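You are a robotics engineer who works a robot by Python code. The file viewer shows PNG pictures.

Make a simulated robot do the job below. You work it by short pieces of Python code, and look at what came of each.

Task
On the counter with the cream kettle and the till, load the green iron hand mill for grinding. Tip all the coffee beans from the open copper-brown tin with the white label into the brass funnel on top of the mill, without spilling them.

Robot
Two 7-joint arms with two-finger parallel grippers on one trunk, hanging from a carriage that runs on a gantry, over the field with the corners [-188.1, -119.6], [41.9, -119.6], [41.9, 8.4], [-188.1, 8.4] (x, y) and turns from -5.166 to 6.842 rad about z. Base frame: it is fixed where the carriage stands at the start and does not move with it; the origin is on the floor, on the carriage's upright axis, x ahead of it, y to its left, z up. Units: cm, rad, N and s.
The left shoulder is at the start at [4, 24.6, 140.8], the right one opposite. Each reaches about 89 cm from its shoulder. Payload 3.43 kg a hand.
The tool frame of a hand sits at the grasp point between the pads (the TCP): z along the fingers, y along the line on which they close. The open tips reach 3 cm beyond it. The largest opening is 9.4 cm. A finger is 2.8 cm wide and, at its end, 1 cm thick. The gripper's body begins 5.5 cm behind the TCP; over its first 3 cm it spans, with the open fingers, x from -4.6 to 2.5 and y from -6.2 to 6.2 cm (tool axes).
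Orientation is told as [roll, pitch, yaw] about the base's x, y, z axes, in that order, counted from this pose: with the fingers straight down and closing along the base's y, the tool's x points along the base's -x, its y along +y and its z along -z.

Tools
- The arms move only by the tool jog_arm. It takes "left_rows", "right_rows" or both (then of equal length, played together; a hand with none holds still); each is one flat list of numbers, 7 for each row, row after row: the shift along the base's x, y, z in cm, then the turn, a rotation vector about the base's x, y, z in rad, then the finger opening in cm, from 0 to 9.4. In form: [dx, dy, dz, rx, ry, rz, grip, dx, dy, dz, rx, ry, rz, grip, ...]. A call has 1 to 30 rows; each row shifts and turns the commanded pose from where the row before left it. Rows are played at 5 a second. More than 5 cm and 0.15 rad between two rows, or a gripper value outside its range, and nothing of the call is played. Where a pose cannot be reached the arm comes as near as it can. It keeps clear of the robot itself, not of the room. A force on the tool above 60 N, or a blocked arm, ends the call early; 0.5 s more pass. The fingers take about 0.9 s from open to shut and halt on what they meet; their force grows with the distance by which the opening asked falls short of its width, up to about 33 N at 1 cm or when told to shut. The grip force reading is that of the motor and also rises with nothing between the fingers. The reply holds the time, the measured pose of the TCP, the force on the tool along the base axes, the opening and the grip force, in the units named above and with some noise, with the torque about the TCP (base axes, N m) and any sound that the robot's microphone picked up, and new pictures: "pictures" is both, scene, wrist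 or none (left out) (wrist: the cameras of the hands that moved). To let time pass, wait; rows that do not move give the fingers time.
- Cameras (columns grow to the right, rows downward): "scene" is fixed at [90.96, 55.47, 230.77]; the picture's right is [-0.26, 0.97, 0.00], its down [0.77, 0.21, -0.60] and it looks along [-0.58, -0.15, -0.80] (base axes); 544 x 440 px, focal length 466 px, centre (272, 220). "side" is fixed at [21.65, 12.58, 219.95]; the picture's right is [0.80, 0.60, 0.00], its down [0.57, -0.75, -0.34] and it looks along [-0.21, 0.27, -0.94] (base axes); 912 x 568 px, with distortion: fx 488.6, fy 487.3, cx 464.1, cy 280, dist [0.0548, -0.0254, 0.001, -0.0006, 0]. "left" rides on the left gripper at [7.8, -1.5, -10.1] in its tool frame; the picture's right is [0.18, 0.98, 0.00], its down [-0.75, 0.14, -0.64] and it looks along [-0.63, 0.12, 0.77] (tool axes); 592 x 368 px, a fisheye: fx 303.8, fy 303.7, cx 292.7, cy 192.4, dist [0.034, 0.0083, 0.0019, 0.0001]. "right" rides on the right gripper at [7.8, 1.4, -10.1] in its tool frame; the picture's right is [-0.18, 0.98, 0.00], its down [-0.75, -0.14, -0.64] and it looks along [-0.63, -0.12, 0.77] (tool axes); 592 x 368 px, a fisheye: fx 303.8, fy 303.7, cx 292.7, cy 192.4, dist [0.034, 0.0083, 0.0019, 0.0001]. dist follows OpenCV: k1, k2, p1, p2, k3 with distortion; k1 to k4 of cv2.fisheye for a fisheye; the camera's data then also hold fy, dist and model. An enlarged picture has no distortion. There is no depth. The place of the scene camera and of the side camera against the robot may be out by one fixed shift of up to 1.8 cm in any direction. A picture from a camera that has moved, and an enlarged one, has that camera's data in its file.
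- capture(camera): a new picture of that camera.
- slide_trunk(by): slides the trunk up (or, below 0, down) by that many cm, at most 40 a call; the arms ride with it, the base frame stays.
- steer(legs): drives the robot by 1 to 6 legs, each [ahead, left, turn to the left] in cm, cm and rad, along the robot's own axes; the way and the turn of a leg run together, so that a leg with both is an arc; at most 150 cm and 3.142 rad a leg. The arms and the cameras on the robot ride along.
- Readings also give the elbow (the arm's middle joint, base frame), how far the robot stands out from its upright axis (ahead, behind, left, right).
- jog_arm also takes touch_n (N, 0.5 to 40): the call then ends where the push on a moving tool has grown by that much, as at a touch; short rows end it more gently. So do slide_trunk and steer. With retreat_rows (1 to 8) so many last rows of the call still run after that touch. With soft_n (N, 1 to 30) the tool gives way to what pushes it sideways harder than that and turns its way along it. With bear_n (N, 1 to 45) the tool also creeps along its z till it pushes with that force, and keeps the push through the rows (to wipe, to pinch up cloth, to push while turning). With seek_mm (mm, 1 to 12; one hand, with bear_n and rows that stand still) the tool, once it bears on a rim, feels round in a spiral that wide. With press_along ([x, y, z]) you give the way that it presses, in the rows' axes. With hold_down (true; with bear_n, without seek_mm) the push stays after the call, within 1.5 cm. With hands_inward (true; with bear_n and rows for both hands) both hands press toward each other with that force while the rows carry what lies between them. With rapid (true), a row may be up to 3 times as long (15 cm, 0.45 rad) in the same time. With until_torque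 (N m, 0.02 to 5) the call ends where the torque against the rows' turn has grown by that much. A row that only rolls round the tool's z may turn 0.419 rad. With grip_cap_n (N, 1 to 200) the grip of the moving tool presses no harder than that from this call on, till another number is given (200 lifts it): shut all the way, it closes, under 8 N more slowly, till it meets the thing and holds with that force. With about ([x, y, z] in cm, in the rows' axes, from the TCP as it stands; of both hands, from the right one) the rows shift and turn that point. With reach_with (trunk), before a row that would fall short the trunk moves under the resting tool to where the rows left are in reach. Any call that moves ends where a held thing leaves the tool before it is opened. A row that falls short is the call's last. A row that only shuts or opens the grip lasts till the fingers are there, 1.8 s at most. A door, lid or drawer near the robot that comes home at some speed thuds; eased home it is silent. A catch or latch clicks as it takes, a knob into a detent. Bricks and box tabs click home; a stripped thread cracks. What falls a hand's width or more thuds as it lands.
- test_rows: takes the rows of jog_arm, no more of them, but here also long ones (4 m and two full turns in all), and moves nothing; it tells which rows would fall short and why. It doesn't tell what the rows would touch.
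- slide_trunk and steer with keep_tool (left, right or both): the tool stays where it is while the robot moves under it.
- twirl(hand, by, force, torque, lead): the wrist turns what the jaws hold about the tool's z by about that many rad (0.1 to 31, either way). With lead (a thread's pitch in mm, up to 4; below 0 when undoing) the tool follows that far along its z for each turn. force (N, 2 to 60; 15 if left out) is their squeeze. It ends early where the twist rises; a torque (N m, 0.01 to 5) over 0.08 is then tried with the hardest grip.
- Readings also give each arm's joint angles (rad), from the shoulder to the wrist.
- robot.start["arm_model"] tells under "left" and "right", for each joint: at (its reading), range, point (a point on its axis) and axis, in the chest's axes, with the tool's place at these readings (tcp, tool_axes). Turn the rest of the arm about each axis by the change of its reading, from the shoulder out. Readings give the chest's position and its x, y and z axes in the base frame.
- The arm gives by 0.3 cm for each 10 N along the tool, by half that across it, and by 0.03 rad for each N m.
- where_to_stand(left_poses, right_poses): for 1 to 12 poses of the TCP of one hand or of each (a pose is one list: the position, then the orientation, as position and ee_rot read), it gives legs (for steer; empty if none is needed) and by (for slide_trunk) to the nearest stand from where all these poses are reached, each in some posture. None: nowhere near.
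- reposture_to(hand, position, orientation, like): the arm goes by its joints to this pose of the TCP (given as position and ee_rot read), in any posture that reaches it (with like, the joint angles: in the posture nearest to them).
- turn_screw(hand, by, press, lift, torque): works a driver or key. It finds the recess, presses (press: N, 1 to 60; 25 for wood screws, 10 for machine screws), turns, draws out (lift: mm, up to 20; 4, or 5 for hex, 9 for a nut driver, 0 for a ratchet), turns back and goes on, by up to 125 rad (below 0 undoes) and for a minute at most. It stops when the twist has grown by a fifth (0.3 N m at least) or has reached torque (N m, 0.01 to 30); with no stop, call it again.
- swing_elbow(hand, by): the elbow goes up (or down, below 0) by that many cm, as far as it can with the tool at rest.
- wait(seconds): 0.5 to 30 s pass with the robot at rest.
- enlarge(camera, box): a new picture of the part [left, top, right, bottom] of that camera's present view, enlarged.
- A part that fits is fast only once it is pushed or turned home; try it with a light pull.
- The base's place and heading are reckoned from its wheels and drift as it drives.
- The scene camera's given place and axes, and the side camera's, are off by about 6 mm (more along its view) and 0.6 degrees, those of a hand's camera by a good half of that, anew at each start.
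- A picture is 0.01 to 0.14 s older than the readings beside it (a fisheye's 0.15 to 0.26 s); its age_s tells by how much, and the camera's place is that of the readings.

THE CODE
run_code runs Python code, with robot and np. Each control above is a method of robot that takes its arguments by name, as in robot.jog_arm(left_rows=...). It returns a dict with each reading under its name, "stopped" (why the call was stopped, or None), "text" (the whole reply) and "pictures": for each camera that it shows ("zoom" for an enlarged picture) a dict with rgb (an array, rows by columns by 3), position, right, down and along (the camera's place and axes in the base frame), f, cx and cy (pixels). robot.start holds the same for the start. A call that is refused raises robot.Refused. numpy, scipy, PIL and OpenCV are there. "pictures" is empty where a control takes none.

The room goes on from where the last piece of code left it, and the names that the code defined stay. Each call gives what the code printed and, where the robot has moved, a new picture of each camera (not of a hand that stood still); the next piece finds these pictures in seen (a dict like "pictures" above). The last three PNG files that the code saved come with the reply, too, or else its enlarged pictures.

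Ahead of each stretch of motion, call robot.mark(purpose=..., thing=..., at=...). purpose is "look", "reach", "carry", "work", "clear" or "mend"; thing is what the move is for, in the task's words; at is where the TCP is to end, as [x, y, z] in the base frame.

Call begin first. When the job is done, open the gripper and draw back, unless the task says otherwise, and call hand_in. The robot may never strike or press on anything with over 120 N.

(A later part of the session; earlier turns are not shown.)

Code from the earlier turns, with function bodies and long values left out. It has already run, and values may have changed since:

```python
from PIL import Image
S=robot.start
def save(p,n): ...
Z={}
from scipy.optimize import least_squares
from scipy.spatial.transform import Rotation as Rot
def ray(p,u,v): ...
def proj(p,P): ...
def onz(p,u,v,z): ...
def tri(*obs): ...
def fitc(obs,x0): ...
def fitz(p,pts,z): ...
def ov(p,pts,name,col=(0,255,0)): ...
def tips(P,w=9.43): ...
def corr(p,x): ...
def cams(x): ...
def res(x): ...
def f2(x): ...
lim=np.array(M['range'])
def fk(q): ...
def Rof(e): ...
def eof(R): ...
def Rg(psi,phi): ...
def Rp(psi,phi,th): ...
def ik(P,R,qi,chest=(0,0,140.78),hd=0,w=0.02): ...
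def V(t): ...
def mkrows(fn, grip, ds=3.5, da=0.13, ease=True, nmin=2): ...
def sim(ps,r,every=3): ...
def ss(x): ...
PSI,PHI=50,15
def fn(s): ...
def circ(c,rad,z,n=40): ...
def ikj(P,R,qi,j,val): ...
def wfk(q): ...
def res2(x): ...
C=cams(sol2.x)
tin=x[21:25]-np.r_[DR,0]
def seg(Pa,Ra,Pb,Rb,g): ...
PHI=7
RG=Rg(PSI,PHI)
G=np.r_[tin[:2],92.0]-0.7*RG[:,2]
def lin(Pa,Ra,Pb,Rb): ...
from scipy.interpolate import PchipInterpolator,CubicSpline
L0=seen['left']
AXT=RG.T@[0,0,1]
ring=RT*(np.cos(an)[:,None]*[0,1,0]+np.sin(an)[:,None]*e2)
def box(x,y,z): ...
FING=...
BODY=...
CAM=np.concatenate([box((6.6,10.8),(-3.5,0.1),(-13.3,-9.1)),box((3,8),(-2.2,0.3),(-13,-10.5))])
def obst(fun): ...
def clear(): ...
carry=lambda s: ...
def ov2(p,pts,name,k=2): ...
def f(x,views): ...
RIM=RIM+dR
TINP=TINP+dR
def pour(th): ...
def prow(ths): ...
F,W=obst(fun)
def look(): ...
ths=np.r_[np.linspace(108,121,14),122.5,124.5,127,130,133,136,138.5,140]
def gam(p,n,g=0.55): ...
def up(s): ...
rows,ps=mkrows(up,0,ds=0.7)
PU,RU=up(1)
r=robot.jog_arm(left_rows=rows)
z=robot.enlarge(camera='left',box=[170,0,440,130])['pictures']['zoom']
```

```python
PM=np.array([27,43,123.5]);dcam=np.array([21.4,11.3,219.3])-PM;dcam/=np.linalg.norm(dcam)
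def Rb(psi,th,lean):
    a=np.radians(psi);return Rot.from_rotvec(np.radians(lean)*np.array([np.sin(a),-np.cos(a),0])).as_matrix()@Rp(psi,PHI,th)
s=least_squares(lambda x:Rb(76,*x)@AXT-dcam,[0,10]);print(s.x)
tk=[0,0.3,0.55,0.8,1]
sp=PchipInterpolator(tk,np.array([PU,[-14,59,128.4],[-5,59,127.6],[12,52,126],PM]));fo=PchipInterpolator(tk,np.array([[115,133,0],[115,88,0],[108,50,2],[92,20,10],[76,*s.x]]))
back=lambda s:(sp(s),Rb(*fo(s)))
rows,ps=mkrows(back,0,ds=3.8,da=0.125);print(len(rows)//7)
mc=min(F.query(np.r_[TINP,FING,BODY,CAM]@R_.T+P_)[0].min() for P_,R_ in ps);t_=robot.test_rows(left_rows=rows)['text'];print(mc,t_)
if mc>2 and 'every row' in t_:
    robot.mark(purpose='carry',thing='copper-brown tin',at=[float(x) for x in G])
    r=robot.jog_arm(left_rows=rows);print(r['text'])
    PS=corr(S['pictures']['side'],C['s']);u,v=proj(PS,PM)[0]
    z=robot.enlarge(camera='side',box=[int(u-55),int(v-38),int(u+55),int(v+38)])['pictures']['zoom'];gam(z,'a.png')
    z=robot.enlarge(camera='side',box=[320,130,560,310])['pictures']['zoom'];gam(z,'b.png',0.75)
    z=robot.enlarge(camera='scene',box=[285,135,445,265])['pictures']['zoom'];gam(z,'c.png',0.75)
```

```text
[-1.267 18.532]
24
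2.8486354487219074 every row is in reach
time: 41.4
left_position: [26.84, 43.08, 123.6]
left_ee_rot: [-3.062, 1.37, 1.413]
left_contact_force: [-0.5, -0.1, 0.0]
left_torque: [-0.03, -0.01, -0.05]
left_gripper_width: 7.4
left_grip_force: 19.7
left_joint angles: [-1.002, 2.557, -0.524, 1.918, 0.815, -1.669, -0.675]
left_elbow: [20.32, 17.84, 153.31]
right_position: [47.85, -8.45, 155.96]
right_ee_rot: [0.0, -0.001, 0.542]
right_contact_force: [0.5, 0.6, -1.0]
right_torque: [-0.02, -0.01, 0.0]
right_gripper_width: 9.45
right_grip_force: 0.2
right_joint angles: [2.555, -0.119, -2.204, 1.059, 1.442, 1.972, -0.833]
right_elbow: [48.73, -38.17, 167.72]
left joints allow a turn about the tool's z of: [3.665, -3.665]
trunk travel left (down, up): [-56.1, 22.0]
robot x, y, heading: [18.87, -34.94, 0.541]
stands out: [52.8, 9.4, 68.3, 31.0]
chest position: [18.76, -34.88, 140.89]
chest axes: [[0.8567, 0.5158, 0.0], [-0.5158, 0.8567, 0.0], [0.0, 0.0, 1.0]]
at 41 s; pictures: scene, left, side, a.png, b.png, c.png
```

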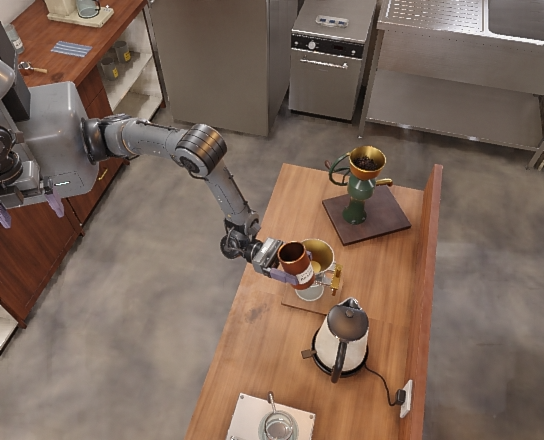

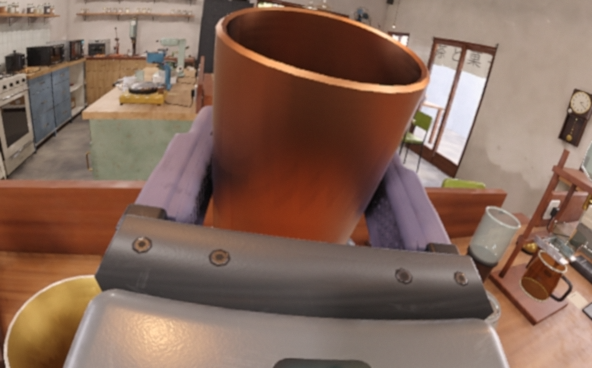

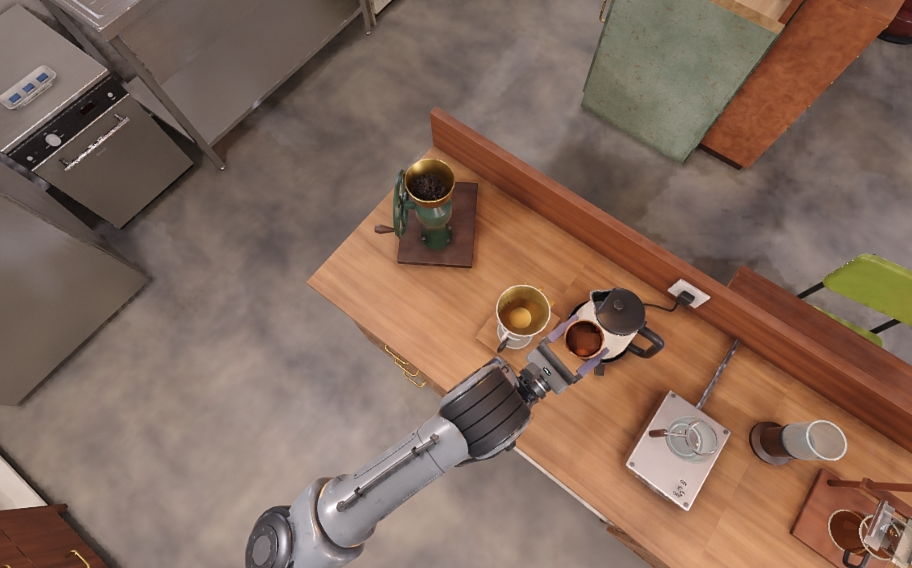

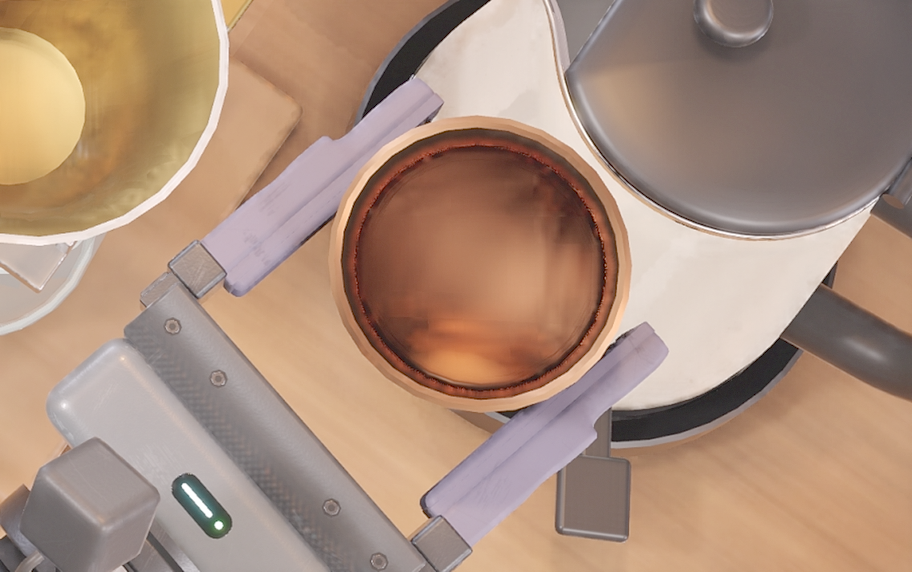

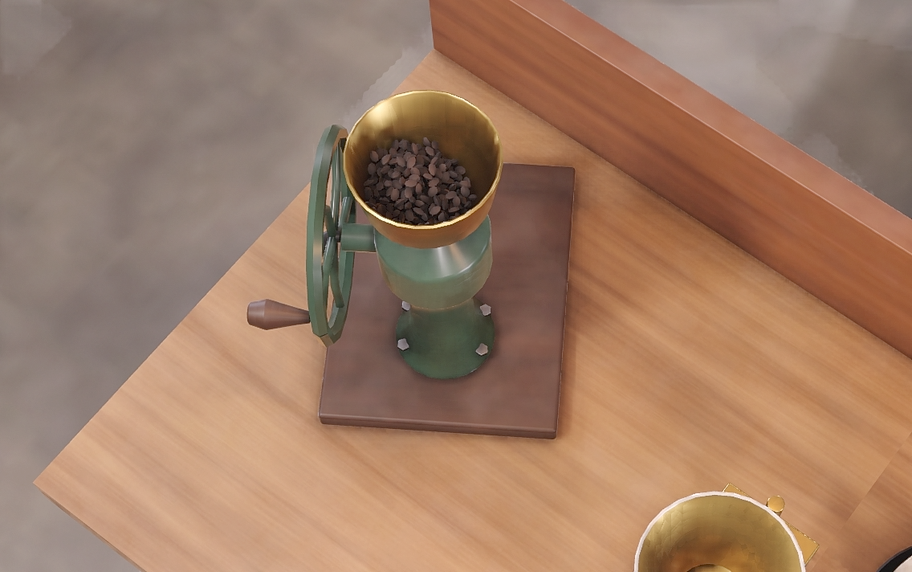

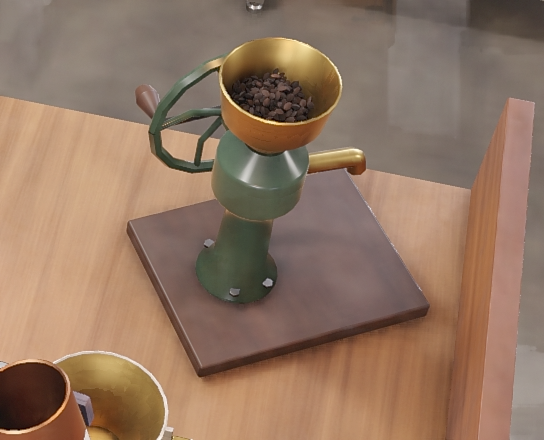

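```python
RM=back(1)[1];om=fo(1)
kn=np.array([PM,[44,33.5,115],G+[-0.5,0,8],G+[0,0,1.0]]);tk=np.r_[0,np.cumsum(np.linalg.norm(np.diff(kn,axis=0),axis=1))];tk/=tk[-1]
sp2=PchipInterpolator(tk,kn);fo2=PchipInterpolator(tk,np.array([om,[58,0,7],[PSI,0,0],[PSI,0,0]]))
down=lambda s:(sp2(s),Rb(*fo2(s)))
rows,ps=mkrows(down,0,ds=3.4);print(robot.test_rows(left_rows=rows)['text'])
ch=np.array(r['chest position']);hd=r['robot x, y, heading'][2];Rc=Rot.from_euler('z',hd).as_matrix();qa=np.array(r['left_joint angles'])
PA=G+[-0.3,0,9]
for j3 in(-1.5,-1.2,-0.9,-0.6):
    qb,e=ikj(PA,RG,np.array([0.35,0.7,-1,1.4,0.9,-0.5,-2.3]),2,j3);print(j3,qb.round(2),round(e,2))
    print('   ',[(*map(int,wfk(qa+(qb-qa)*s)[0].round()),int(np.degrees(np.arccos((wfk(qa+(qb-qa)*s)[1]@AXT)[2].clip(-1,1))))) for s in np.linspace(0,1,11)])
L2=seen['left'];Image.fromarray(np.concatenate([L0['rgb'][:130,180:460],L2['rgb'][:130,180:460]],0)).resize((840,780)).save('a.png')
```

```text
left hand would fall short: row 7, 8, 9, 10, 11, 12, 13, 14, 15, 16 (row 7: joint 1, 2 at its end (1 is at the shoulder); short by 1.1 cm and 0.017 rad; another posture of the arm reaches the last pose; with reach_with the robot looks for a place from which the rows are in reach)
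-1.5 [ 0.63  0.79 -1.5   1.43  1.05 -0.7  -2.14] 0.0
    [(27, 43, 124, 18), (20, 47, 126, 19), (13, 50, 126, 17), (8, 50, 123, 13), (5, 50, 118, 8), (6, 48, 111, 5), (10, 46, 105, 5), (18, 43, 100, 8), (28, 39, 97, 8), (40, 34, 98, 6), (52, 28, 101, 0)]
-1.2 [ 0.45  0.75 -1.2   1.45  0.98 -0.58 -2.27] 0.0
    [(27, 43, 124, 18), (21, 47, 125, 17), (15, 49, 124, 15), (11, 50, 121, 11), (9, 50, 116, 8), (9, 48, 111, 6), (13, 46, 105, 7), (20, 43, 100, 8), (30, 39, 98, 8), (41, 34, 98, 5), (52, 28, 101, 0)]
-0.9 [ 0.28  0.66 -0.9   1.47  0.88 -0.46 -2.42] 0.0
    [(27, 43, 124, 18), (21, 47, 124, 16), (17, 49, 122, 13), (13, 49, 119, 10), (12, 49, 115, 8), (13, 48, 109, 8), (16, 46, 104, 9), (23, 43, 100, 10), (31, 39, 98, 9), (41, 34, 98, 5), (52, 28, 101, 0)]
-0.6 [ 0.14  0.52 -0.6   1.49  0.75 -0.33 -2.6 ] 0.0
    [(27, 43, 124, 18), (22, 46, 123, 15), (18, 48, 121, 11), (15, 49, 117, 9), (14, 48, 112, 9), (16, 47, 108, 11), (19, 44, 103, 12), (25, 41, 100, 12), (33, 38, 98, 10), (42, 33, 98, 6), (52, 28, 101, 0)]
at 41 s; pictures: scene, side, a.png
```

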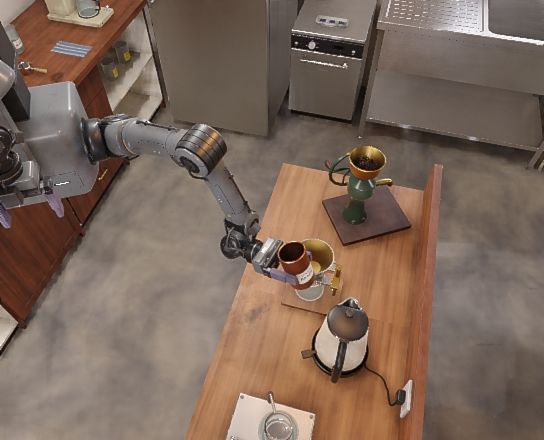

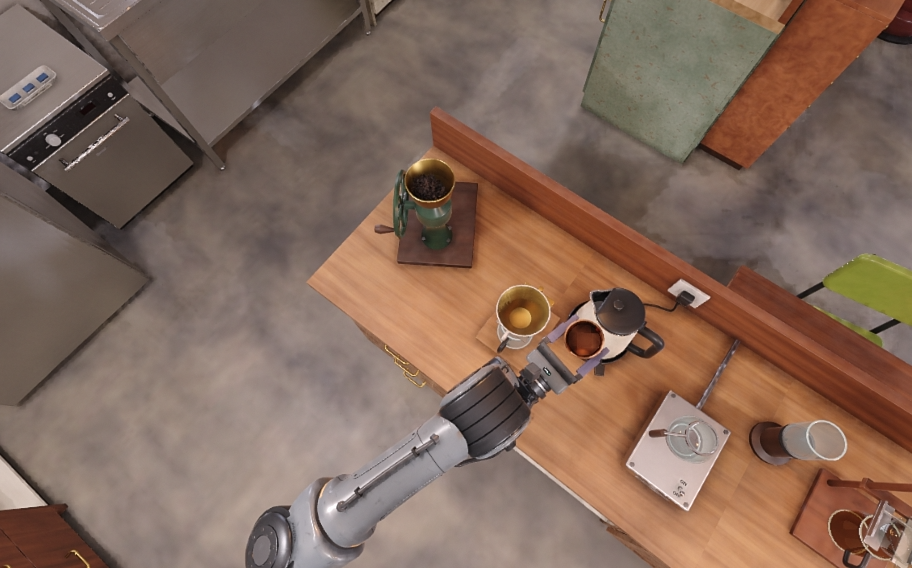

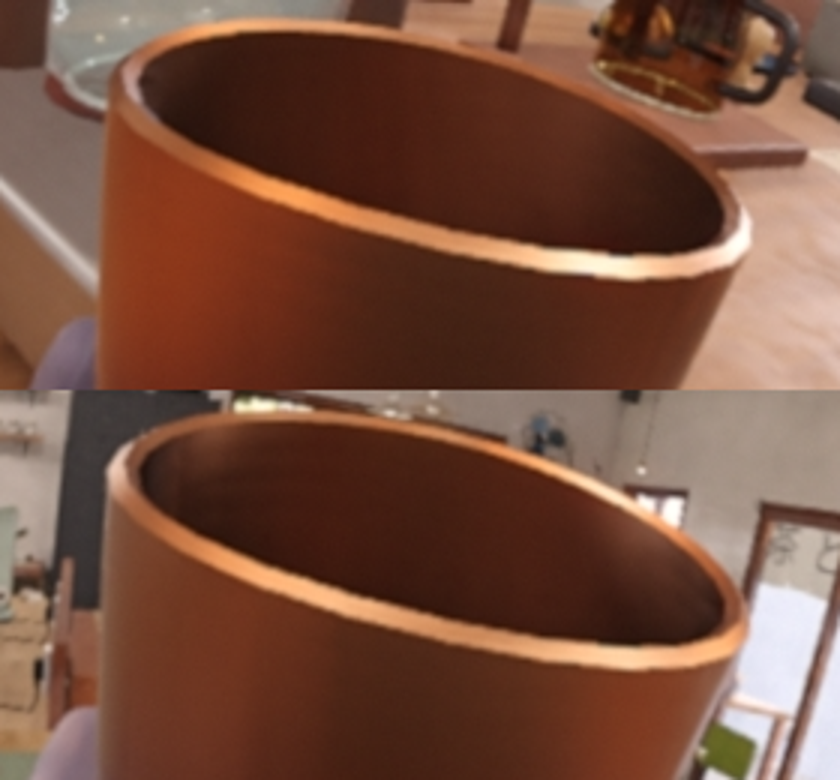

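```python
for s_ in(0,0.3,0.5):
    Pt,Rt=down(s_);q=np.array([-0.6,2.3,-0.7,1.9,0.6,-1.5,-0.8])
    for j1 in(-0.8,-0.4,0,0.4,0.8,1.2,1.6):
        q,e=ikj(Pt,Rt,np.clip(q,lim[:,0]+.01,lim[:,1]-.01),0,j1)
        path=np.array([wfk(qa+(q-qa)*s)[0] for s in np.linspace(0,1,11)]);dev=np.linalg.norm(path-np.linspace(path[0],path[-1],11),axis=1).max()
        print(s_,Pt.round(0),q.round(2),round(e,2),'elbow',wfk(q)[2][3].round(0),'dev',round(dev,1),'mid',path[5].round(0))
```

```text
0 [ 27.  43. 124.] [-0.86  2.38 -0.25  1.95 -0.32 -1.65  0.04] 0.29 elbow [ 14.  19. 154.] dev 0.9 mid [ 27.  43. 123.]
0 [ 27.  43. 124.] [-0.82  2.37 -0.26  1.97 -0.31 -1.63  0.01] 2.2 elbow [ 14.  19. 155.] dev 0.8 mid [ 27.  43. 123.]
0 [ 27.  43. 124.] [-0.78  2.35 -0.26  1.99 -0.29 -1.61 -0.04] 4.11 elbow [ 13.  19. 155.] dev 0.8 mid [ 27.  43. 123.]
0 [ 27.  43. 124.] [-0.74  2.33 -0.27  2.01 -0.26 -1.58 -0.09] 6.01 elbow [ 12.  19. 156.] dev 0.7 mid [ 27.  43. 123.]
0 [ 27.  43. 124.] [-0.69  2.31 -0.28  2.03 -0.23 -1.56 -0.17] 7.9 elbow [ 10.  19. 156.] dev 0.6 mid [ 27.  43. 124.]
0 [ 27.  43. 124.] [-0.61  2.27 -0.3   2.05 -0.17 -1.52 -0.29] 9.77 elbow [  8.  19. 156.] dev 0.5 mid [ 26.  43. 124.]
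0 [ 27.  43. 124.] [ 1.56  1.44 -2.45  1.84  1.47 -0.94 -2.21] 1.31 elbow [ -2.  20. 138.] dev 30.3 mid [ -3.  47. 127.]
0.3 [ 39.  36. 119.] [-1.02  2.57 -0.1   1.96 -0.07 -1.55 -0.14] 1.12 elbow [ 22.  18. 153.] dev 1.0 mid [ 33.  40. 121.]
0.3 [ 39.  36. 119.] [-0.99  2.56 -0.1   1.98 -0.05 -1.53 -0.17] 3.06 elbow [ 21.  17. 154.] dev 1.0 mid [ 33.  40. 121.]
0.3 [ 39.  36. 119.] [-0.97  2.55 -0.11  1.99 -0.04 -1.51 -0.19] 4.99 elbow [ 21.  17. 154.] dev 1.0 mid [ 33.  40. 121.]
0.3 [ 39.  36. 119.] [-0.94  2.54 -0.11  2.01 -0.02 -1.49 -0.23] 6.93 elbow [ 20.  17. 155.] dev 1.0 mid [ 33.  40. 121.]
0.3 [ 39.  36. 119.] [-0.91  2.52 -0.12  2.02 -0.   -1.46 -0.26] 8.86 elbow [ 19.  18. 155.] dev 1.0 mid [ 33.  40. 121.]
0.3 [ 39.  36. 119.] [-0.88  2.5  -0.12  2.04  0.02 -1.43 -0.31] 10.79 elbow [ 18.  18. 156.] dev 1.0 mid [ 33.  40. 121.]
0.3 [ 39.  36. 119.] [-0.84  2.47 -0.13  2.05  0.05 -1.4  -0.38] 12.72 elbow [ 17.  18. 156.] dev 1.1 mid [ 33.  40. 121.]
0.5 [ 45.  33. 114.] [-1.15  2.57  0.08  1.9   0.05 -1.48 -0.35] 2.08 elbow [ 24.  18. 150.] dev 1.4 mid [ 37.  39. 118.]
0.5 [ 45.  33. 114.] [-1.14  2.57  0.07  1.91  0.06 -1.46 -0.36] 3.91 elbow [ 23.  18. 150.] dev 1.4 mid [ 37.  39. 118.]
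0.5 [ 45.  33. 114.] [-1.12  2.57  0.05  1.92  0.07 -1.45 -0.36] 5.82 elbow [ 23.  18. 151.] dev 1.4 mid [ 37.  39. 118.]
0.5 [ 45.  33. 114.] [-1.09  2.57  0.04  1.93  0.07 -1.43 -0.36] 7.74 elbow [ 23.  18. 151.] dev 1.4 mid [ 37.  39. 118.]
0.5 [ 45.  33. 114.] [-1.07  2.57  0.03  1.95  0.07 -1.41 -0.36] 9.68 elbow [ 23.  18. 152.] dev 1.4 mid [ 36.  39. 119.]
0.5 [ 45.  33. 114.] [-1.05  2.57  0.01  1.96  0.07 -1.39 -0.36] 11.61 elbow [ 23.  18. 152.] dev 1.4 mid [ 36.  39. 119.]
0.5 [ 45.  33. 114.] [-1.03  2.57  0.    1.97  0.07 -1.36 -0.36] 13.55 elbow [ 22.  17. 153.] dev 1.4 mid [ 36.  39. 119.]
at 41 s; pictures: none, as the robot has not moved
```

```python
def mk(kn,os):
    kn=np.array(kn,float);tk=np.r_[0,np.cumsum(np.linalg.norm(np.diff(kn,axis=0),axis=1))];tk/=tk[-1]
    a_=PchipInterpolator(tk,kn);b_=PchipInterpolator(tk,np.array(os,float));return lambda s:(a_(s),Rb(*b_(s)))
E=[G+[-0.5,0,7],G+[0,0,1.0]];EO=[[PSI,0,0]]*2
cands={}
for i,(mid,o) in enumerate([([31,41,120],[72,0,0]),([31,41,120],[55,0,0]),([32,39,112],[55,0,0]),([32,38,108],[45,0,0]),([35,36,104],[50,0,0]),([33,40,116],[40,0,-10]),([35,36,104],[40,0,10]),([33,39,112],[70,0,-15]),([36,38,114],[35,0,0])]):
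    fn_=mk([PM,mid]+E,[om,o]+EO);rows,ps=mkrows(fn_,0,ds=3.4);cands[i]=(rows,ps)
    print(i,mid,o,len(rows)//7,robot.test_rows(left_rows=rows)['text'][:150])
# the same with a turn of the carriage
for dt in(-0.33,-0.4):
    Rz=Rot.from_euler('z',dt).as_matrix();Pn=Rz@(PM-ch)+ch
    fn_=mk([Pn]+E,[om+[np.degrees(dt),0,0]]+EO);rows,ps=mkrows(fn_,0,ds=3.4)
    rr=dict(r);rr['robot x, y, heading']=[0,0,hd+dt];print(dt);sim(ps+[(G-12*RG[:,2],RG)],rr,2)
```

```text
0 [31, 41, 120] [72, 0, 0] 16 left hand would fall short: row 9, 10, 11, 12, 13, 14, 15, 16 (row 9: joint 1, 2 at its end (1 is at the shoulder); short by 3.2 cm and 0.035 rad; ano
1 [31, 41, 120] [55, 0, 0] 18 left hand would fall short: row 3, 4, 5, 10, 11, 12, 13, 14, 15, 16, 17, 18 (row 3: joint 2 at its end (1 is at the shoulder); short by 1.0 cm and 0.1
2 [32, 39, 112] [55, 0, 0] 16 left hand would fall short: row 3, 4, 5, 7, 8, 9, 10, 11, 12, 13, 14, 15, 16 (row 3: joint 1, 2 at its end (1 is at the shoulder); short by 0.7 cm and
3 [32, 38, 108] [45, 0, 0] 17 left hand would fall short: row 4, 5, 6, 7, 10, 11, 12, 13, 14, 15, 16, 17 (row 4: joint 1, 2 at its end (1 is at the shoulder); short by 2.7 cm and 0
4 [35, 36, 104] [50, 0, 0] 16 left hand would fall short: row 4, 5, 6, 7, 8, 9, 10, 11, 12, 13, 14, 15, 16 (row 4: joint 1, 2 at its end (1 is at the shoulder); short by 3.0 cm and
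5 [33, 40, 116] [40, 0, -10] 19 left hand would fall short: row 3, 4, 5, 6, 7, 11, 12, 13, 14, 15, 16, 17, 18, 19 (row 3: joint 2 at its end (1 is at the shoulder); short by 1.1 cm a
6 [35, 36, 104] [40, 0, 10] 16 left hand would fall short: row 3, 4, 5, 6, 7, 8, 12, 13, 14, 15, 16 (row 3: joint 1, 2 at its end (1 is at the shoulder); short by 1.4 cm and 0.052 r
7 [33, 39, 112] [70, 0, -15] 17 left hand would fall short: row 9, 10, 11, 12, 13, 14, 15, 16, 17 (row 9: joint 1 at its end (1 is at the shoulder); short by 0.7 cm and 0.017 rad; an
8 [36, 38, 114] [35, 0, 0] 18 left hand would fall short: row 4, 5, 6, 7, 8, 12, 13, 14, 15, 16, 17, 18 (row 4: joint 1, 2 at its end (1 is at the shoulder); short by 1.3 cm and 0.
-0.33
0 [ 51.8  36.1 123.5] [-0.94  2.51 -0.46  1.94  0.49 -1.65 -0.47] 0.0 [ 36.  15. 154.] cam [ 44.  27. 129.]
2 [ 51.8  34.1 120.2] [-0.94  2.45 -0.31  1.98  0.02 -1.63 -0.15] 0.0 [ 35.  17. 153.] cam [ 44.  26. 127.]
4 [ 51.8  31.3 114.8] [-1.07  2.41 -0.15  1.98 -0.25 -1.62  0.05] 0.0 [ 35.  17. 150.] cam [ 45.  24. 122.]
6 [ 51.9  29.1 109. ] [-1.15  2.42 -0.13  1.98 -0.07 -1.54 -0.09] 1.58 [ 37.  17. 148.] cam [ 45.  23. 117.]
8 [ 51.9  27.9 103. ] [-1.15  2.35 -0.11  1.98  0.08 -1.37 -0.29] 5.23 [ 35.  19. 148.] cam [ 45.  22. 112.]
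10 [52.1 27.6 96.9] [-1.15  2.24 -0.09  1.94  0.2  -1.18 -0.5 ] 9.42 [ 32.  20. 146.] cam [ 45.  22. 106.]
12 [52.5 27.6 93.1] [-1.15  2.16 -0.07  1.91  0.24 -1.06 -0.61] 12.19 [ 29.  22. 146.] cam [ 45.  22. 102.]
13 [44.8 18.5 93.5] [-1.15  2.21 -0.08  2.17  0.09 -1.31 -0.42] 12.79 [ 31.  21. 146.] cam [ 38.  13. 103.]
-0.4
0 [ 56.7  33.6 123.5] [-0.94  2.51 -0.46  1.94  0.49 -1.65 -0.47] 0.0 [ 39.  14. 154.] cam [ 49.  25. 129.]
2 [ 55.4  32.2 120.2] [-0.93  2.44 -0.34  1.99  0.02 -1.64 -0.14] 0.0 [ 38.  16. 154.] cam [ 48.  24. 127.]
4 [ 53.7  30.2 114.7] [-1.05  2.37 -0.2   2.   -0.27 -1.64  0.09] 0.0 [ 38.  17. 150.] cam [ 46.  23. 122.]
6 [ 52.6  28.7 108.9] [-1.15  2.37 -0.16  1.99 -0.14 -1.58  0.  ] 1.25 [ 39.  17. 148.] cam [ 45.  22. 117.]
8 [ 52.1  27.8 102.9] [-1.15  2.29 -0.15  1.99  0.05 -1.43 -0.24] 4.77 [ 37.  19. 147.] cam [ 45.  22. 112.]
10 [52.1 27.6 96.9] [-1.15  2.15 -0.12  1.94  0.24 -1.23 -0.54] 8.76 [ 33.  21. 145.] cam [ 45.  22. 106.]
12 [52.5 27.6 93.1] [-1.15  2.04 -0.1   1.9   0.33 -1.08 -0.71] 11.36 [ 30.  22. 144.] cam [ 45.  22. 102.]
13 [44.8 18.5 93.5] [-1.15  2.12 -0.1   2.17  0.05 -1.37 -0.39] 12.32 [ 32.  21. 145.] cam [ 38.  13. 103.]
at 41 s; pictures: scene, side
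```

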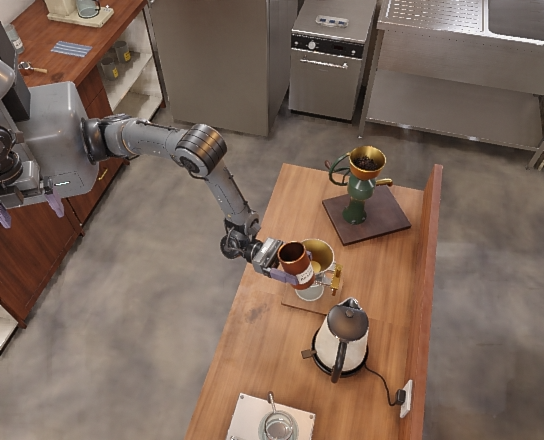

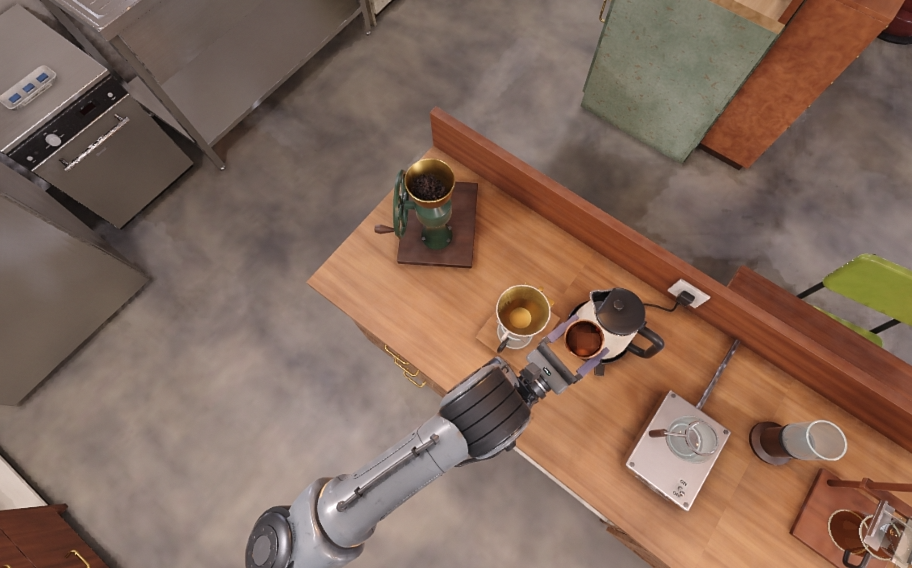

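```python
dt=-0.42;Rz=Rot.from_euler('z',dt).as_matrix();Pn=Rz@(PM-ch)+ch
shift=np.r_[G[:2]+[-1.0,-1.0]-Pn[:2],0];print(shift)
Pn=Pn+shift+[0,0,-23]
fn_=mk([Pn,G+[0,0,3],G+[0,0,0.8]],[om+[np.degrees(dt),0,0]]+EO);rows,ps=mkrows(fn_,0,ds=2)
rr=dict(r);rr['robot x, y, heading']=[0,0,hd+dt];rr['chest position']=ch+shift+[0,0,-23]
sim(ps+[(G,RG)]+[(G-d*RG[:,2]+[0,0,d*0.3],RG) for d in(4,8,12,16)],rr,1)
v=np.linalg.solve(V(dt),(Rc.T@shift)[:2]);print(v)
for s in(0.2,0.4,0.6,0.8,1):
    b=ch[:2]+Rc[:2,:2]@V(dt*s)@(v*s);print(b,b+Rot.from_euler('z',dt*s).as_matrix()[:2,:2]@(PM-ch)[:2])
```

```text
[-6.564 -6.255  0.   ]
0 [ 51.5  26.6 100.5] [-0.94  2.51 -0.46  1.94  0.49 -1.65 -0.47] 0.0 [ 34.   7. 131.] cam [ 43.  18. 106.]
1 [ 51.6  26.8 100. ] [-0.88  2.48 -0.43  1.96  0.32 -1.58 -0.37] 0.0 [ 32.   8. 132.] cam [ 44.  19. 106.]
2 [52.  27.1 98.9] [-0.84  2.44 -0.43  1.96  0.31 -1.47 -0.4 ] 0.0 [ 31.   9. 133.] cam [ 44.  20. 106.]
3 [52.3 27.4 97.2] [-0.78  2.34 -0.42  1.95  0.39 -1.32 -0.57] 0.0 [ 28.  11. 132.] cam [ 45.  21. 106.]
4 [52.5 27.6 95.3] [-0.78  2.24 -0.38  1.92  0.46 -1.25 -0.72] 0.0 [ 26.  13. 130.] cam [ 45.  22. 104.]
5 [52.5 27.6 93.7] [-0.85  2.2  -0.34  1.89  0.56 -1.26 -0.82] 0.0 [ 26.  13. 128.] cam [ 45.  22. 103.]
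6 [52.5 27.6 92.9] [-0.89  2.17 -0.31  1.87  0.63 -1.25 -0.9 ] 0.0 [ 26.  14. 127.] cam [ 45.  22. 102.]
7 [52.5 27.6 92.1] [-0.94  2.15 -0.28  1.85  0.68 -1.25 -0.95] 0.0 [ 26.  14. 126.] cam [ 45.  22. 101.]
8 [49.9 24.6 93.8] [-0.91  2.3  -0.43  2.    0.86 -1.37 -0.96] 0.0 [ 29.  12. 129.] cam [ 43.  19. 103.]
9 [47.4 21.5 95.5] [-0.9   2.52 -0.55  2.16  0.75 -1.49 -0.65] 0.0 [ 33.   7. 132.] cam [ 40.  16. 104.]
10 [44.8 18.5 97.1] [-0.77  2.54 -0.49  2.32  0.2  -1.56 -0.23] 0.0 [ 31.   7. 135.] cam [ 38.  13. 106.]
11 [42.3 15.5 98.8] [-0.59  2.38 -0.42  2.46 -0.23 -1.65 -0.07] 0.0 [ 26.  10. 136.] cam [ 35.   9. 108.]
[-8.301 -3.81 ]
[ 17.667 -36.343] [32.412 40.571]
[ 16.455 -37.709] [37.602 37.696]
[ 15.133 -38.969] [42.532 34.396]
[ 13.71  -40.114] [47.168 30.695]
[ 12.196 -41.135] [51.476 26.617]
at 41 s; pictures: none, as the robot has not moved
```

```python
robot.mark(purpose='carry',thing='copper-brown tin',at=[float(x) for x in G])
r=robot.steer(legs=[[float(v[0]),float(v[1]),dt]]);print(r['stopped'],r['left_position'],r['robot x, y, heading'])
if r['stopped'] is None and np.linalg.norm(np.array(r['left_position'][:2])-Pn[:2])<2.5:
    r=robot.slide_trunk(by=-24);print(r['text'])
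P=np.array(r['left_position']);R=Rof(r['left_ee_rot'])
pts=np.r_[circ(tin,3.68,86.8),(RIM+ring)@R.T+P]
Z['s_g']=robot.enlarge(camera='side',box=[540,440,690,545])['pictures']['zoom'];ov(corr(Z['s_g'],C['s']),pts,'a.png')
Z['c_g']=robot.enlarge(camera='scene',box=[150,325,270,425])['pictures']['zoom'];ov(corr(Z['c_g'],C['c']),pts,'b.png')
```

```text
None [50.79, 27.05, 123.59] [12.11, -41.28, 0.133]
time: 46.6
left_position: [50.77, 27.15, 99.68]
left_ee_rot: [-3.057, 1.369, 1.005]
left_contact_force: [0.9, -0.3, -0.9]
left_torque: [0.01, 0.03, 0.02]
left_gripper_width: 7.4
left_grip_force: 19.4
left_joint angles: [-1.002, 2.559, -0.524, 1.92, 0.815, -1.67, -0.675]
left_elbow: [34.71, 6.71, 129.25]
right_position: [49.41, -28.52, 131.96]
right_ee_rot: [0.001, 0.0, 0.132]
right_contact_force: [0.5, 0.6, 0.2]
right_torque: [-0.01, 0.01, -0.05]
right_gripper_width: 9.45
right_grip_force: 0.1
right_joint angles: [2.557, -0.117, -2.203, 1.059, 1.442, 1.972, -0.833]
right_elbow: [38.36, -56.07, 143.91]
trunk travel left (down, up): [-32.1, 46.0]
robot x, y, heading: [12.09, -41.29, 0.133]
stands out: [52.8, 9.4, 68.3, 31.0]
chest position: [12.35, -41.17, 116.81]
chest axes: [[0.9914, 0.1307, 0.0], [-0.1307, 0.9914, 0.0], [0.0, 0.0, 1.0]]
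at 47 s; pictures: scene, right, left, side, a.png, b.png
```

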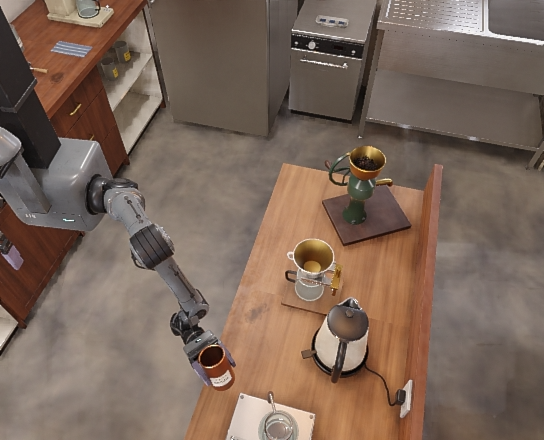

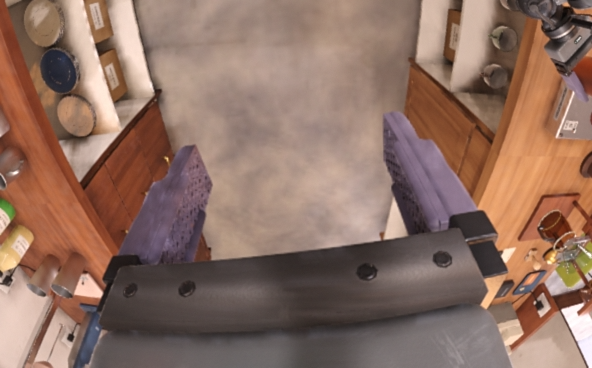

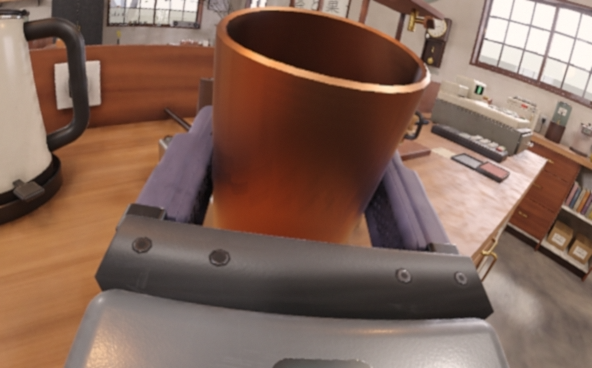

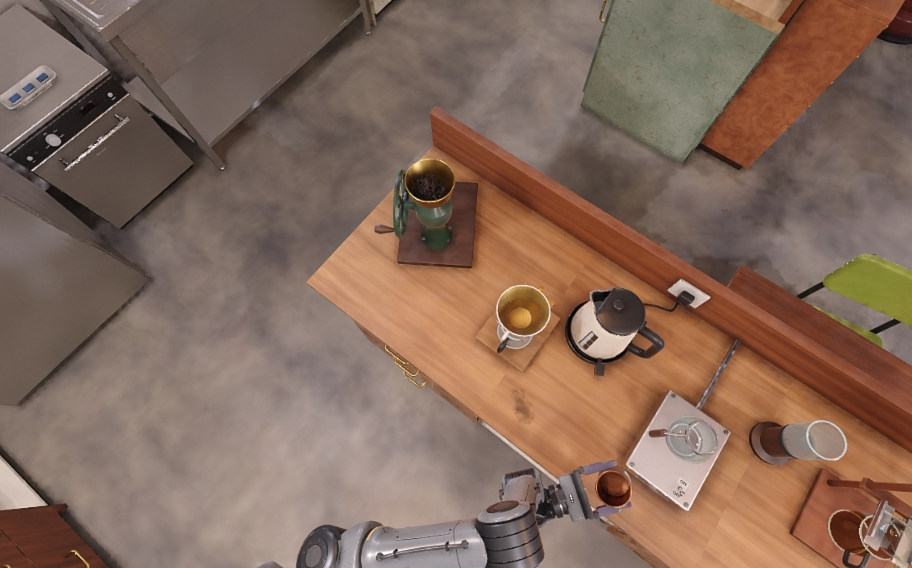

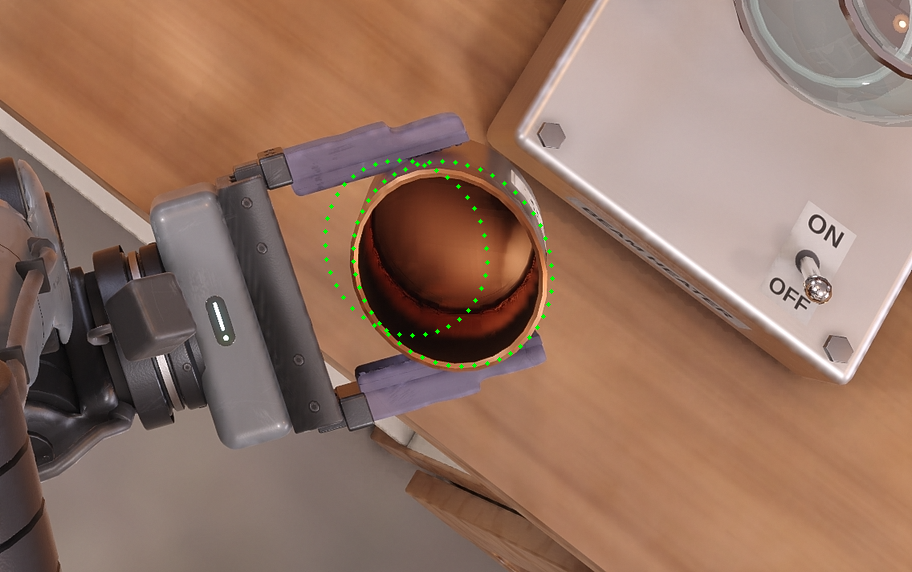

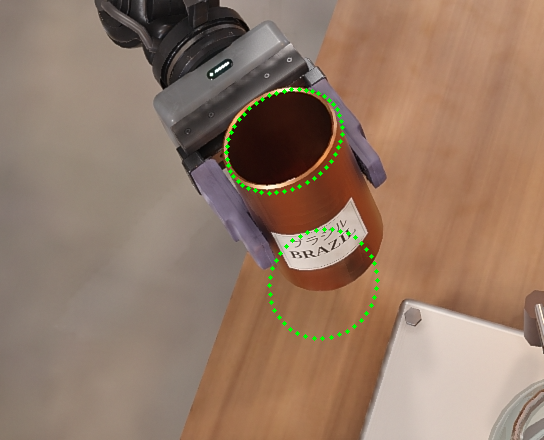

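```python
G2=G+[0,0.2,0];w_=Rot.from_matrix(RG@R.T).as_rotvec()
def fn_(s):
    k=min(1,s/0.75);k=k*(2-k)
    return np.r_[P[:2]+(G2-P)[:2]*k,P[2]+(G2[2]+0.8-P[2])*s],Rot.from_rotvec(w_*k).as_matrix()@R
rows,ps=mkrows(fn_,0,ds=1.6,da=0.08)
ret=seg(G2+[0,0,.8],RG,G2,RG,0)+seg(G2,RG,G2-14*RG[:,2]+[0,0,4],RG,9.4)
t_=robot.test_rows(left_rows=rows+ret)['text'];print(t_)
if 'every row' in t_:
    robot.mark(purpose='carry',thing='copper-brown tin',at=[float(x) for x in G2])
    r=robot.jog_arm(left_rows=rows);print(r['stopped'],r['left_position'],r['left_contact_force'],Rot.from_matrix(Rof(r['left_ee_rot'])@RG.T).as_rotvec())
    dz=r['left_position'][2]-(G2[2]-0.25)
    r=robot.jog_arm(left_rows=[0,0,-dz/6,0,0,0,0]*6,touch_n=2.5);print(r['text'])
```

```text
every row is in reach
None [52.39, 27.74, 92.64] [-0.5, -0.4, -0.8] [0.003 0.001 0.001]
time: 50.6
left_position: [52.46, 27.88, 92.11]
left_ee_rot: [-0.017, 1.45, -2.287]
left_contact_force: [0.4, 0.8, -0.1]
left_torque: [0.0, -0.05, -0.01]
left_gripper_width: 7.4
left_grip_force: 19.3
left_joint angles: [-0.89, 2.183, -0.295, 1.864, 0.593, -1.25, -0.871]
left_elbow: [25.65, 14.04, 126.3]
right_position: [49.41, -28.52, 131.91]
right_ee_rot: [0.001, 0.0, 0.132]
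right_contact_force: [-0.7, 0.3, 0.2]
right_torque: [-0.01, 0.0, -0.01]
right_gripper_width: 9.45
right_grip_force: 0.0
right_joint angles: [2.555, -0.119, -2.204, 1.061, 1.443, 1.972, -0.829]
right_elbow: [38.36, -56.07, 143.91]
left joints allow a turn about the tool's z of: [3.316, -4.538]
trunk travel left (down, up): [-32.1, 46.0]
robot x, y, heading: [12.09, -41.29, 0.133]
stands out: [54.5, 9.4, 68.8, 31.0]
chest position: [12.35, -41.17, 116.81]
chest axes: [[0.9914, 0.1307, 0.0], [-0.1307, 0.9914, 0.0], [0.0, 0.0, 1.0]]
stopped in row 6 (left hand): the force on the tool changed by as much as was asked; the commanded pose now lies on the row's line, as far along as the tool got
at 51 s; pictures: scene, left, side
```

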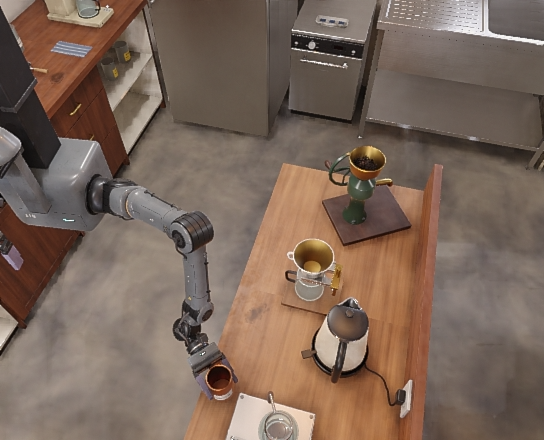

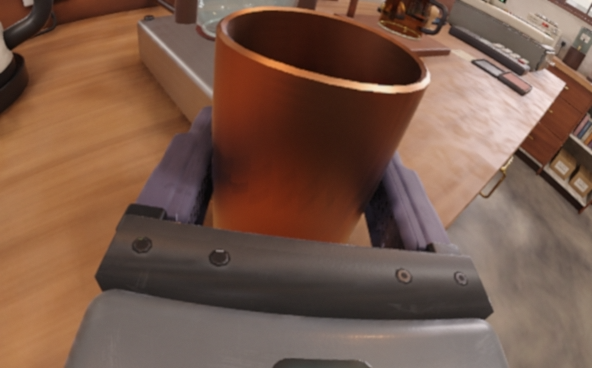

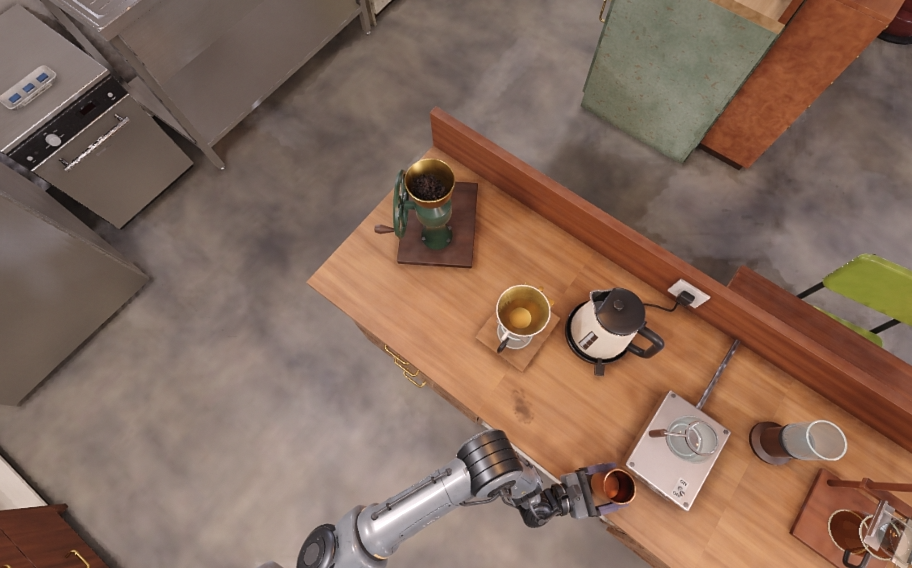

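```python
P=np.array(r['left_position'])
fn_=lambda s:(P-15*s*RG[:,2]+[0,0,5*s*s],Rg(PSI,PHI+12*s*s))
rows,ps=mkrows(fn_,9.4,ds=2.5);t_=robot.test_rows(left_rows=rows)['text'];print(t_)
if 'every row' in t_:
    robot.mark(purpose='clear',thing='copper-brown tin',at=[float(x) for x in fn_(1)[0]])
    r=robot.jog_arm(left_rows=[0,0,0,0,0,0,9.4]+rows);print(r['text'])
    z=robot.enlarge(camera='scene',box=[185,348,255,418])['pictures']['zoom'];Image.fromarray(np.concatenate([Z['c_tin']['rgb'],z['rgb']],1)).save('a.png')
    z=robot.enlarge(camera='side',box=[360,140,500,280])['pictures']['zoom'];save(z,'b.png')
    z=robot.enlarge(camera='side',box=[260,90,740,530])['pictures']['zoom'];save(z,'c.png')
```

```text
every row is in reach
time: 53.9
left_position: [42.97, 16.44, 98.86]
left_ee_rot: [-0.013, 1.24, -2.277]
left_contact_force: [-0.2, 0.2, 0.2]
left_torque: [0.01, -0.01, 0.03]
left_gripper_width: 9.39
left_grip_force: 0.0
left_joint angles: [0.012, 2.1, -0.838, 2.471, 0.368, -1.281, -1.079]
left_elbow: [10.75, 14.0, 131.94]
right_position: [49.41, -28.52, 131.91]
right_ee_rot: [0.001, 0.0, 0.132]
right_contact_force: [-0.7, -0.3, 0.3]
right_torque: [0.0, -0.01, -0.03]
right_gripper_width: 9.45
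right_grip_force: 0.1
right_joint angles: [2.555, -0.119, -2.206, 1.061, 1.447, 1.97, -0.827]
right_elbow: [38.36, -56.07, 143.91]
left joints allow a turn about the tool's z of: [3.84, -5.061]
trunk travel left (down, up): [-32.2, 45.9]
robot x, y, heading: [12.09, -41.29, 0.133]
stands out: [49.5, 9.4, 63.0, 31.0]
chest position: [12.35, -41.17, 116.86]
chest axes: [[0.9914, 0.1307, 0.0], [-0.1307, 0.9914, 0.0], [0.0, 0.0, 1.0]]
at 54 s; pictures: scene, left, side, a.png, b.png, c.png
```

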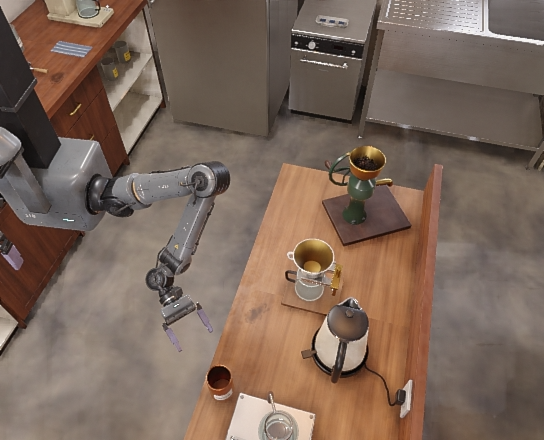

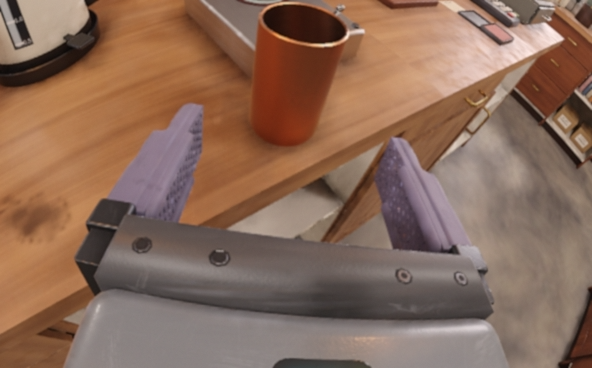

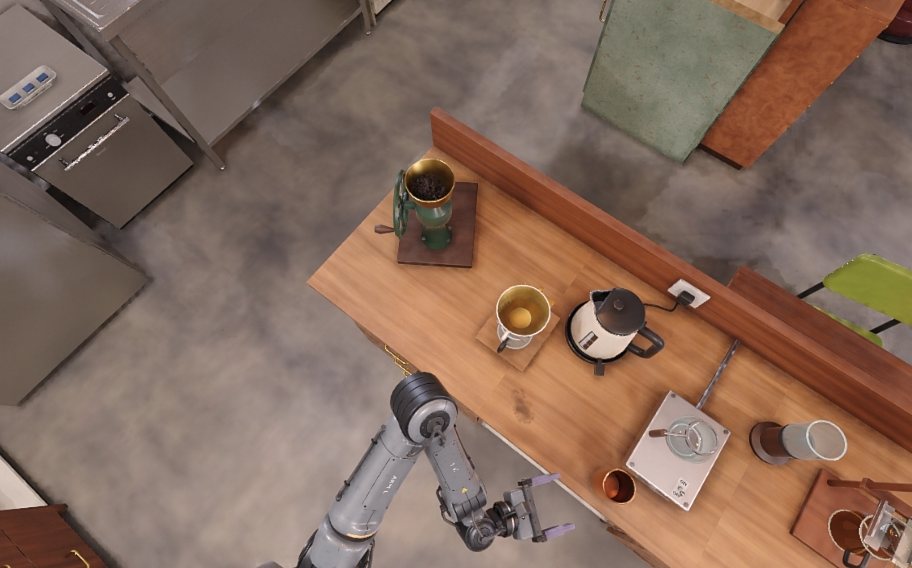

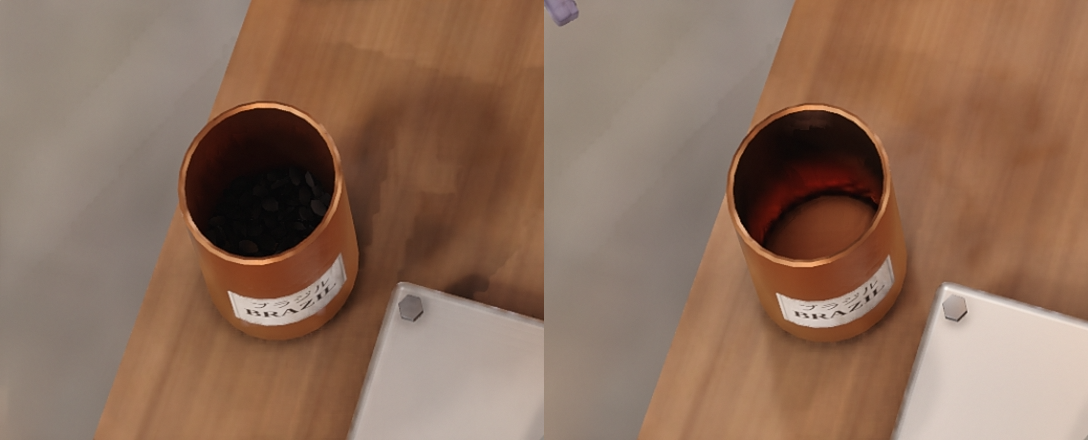

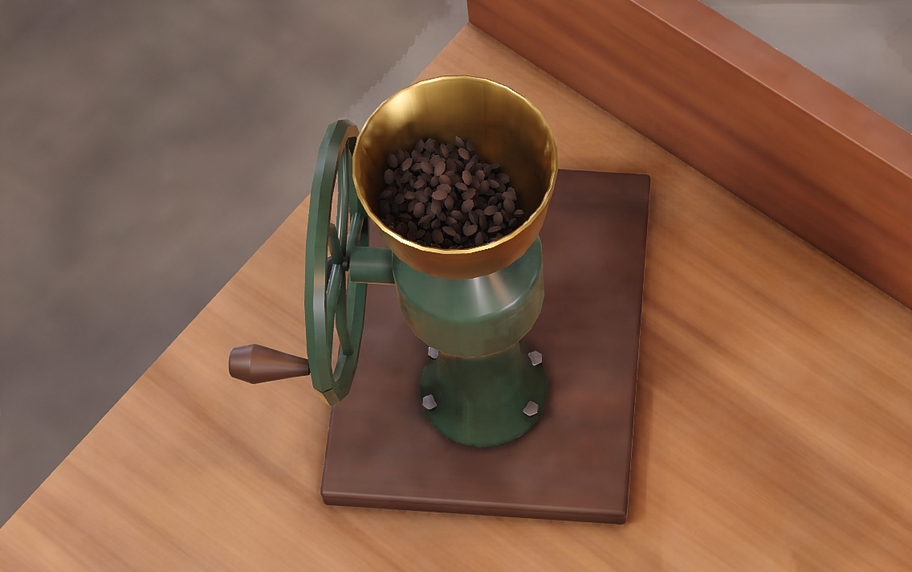

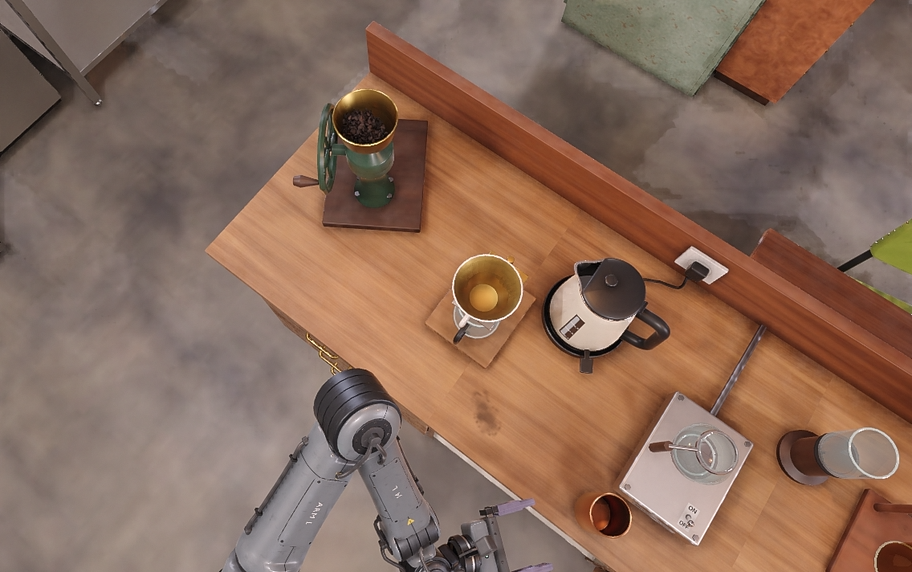

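Request:
hand_in()

```text
Handed in.
```

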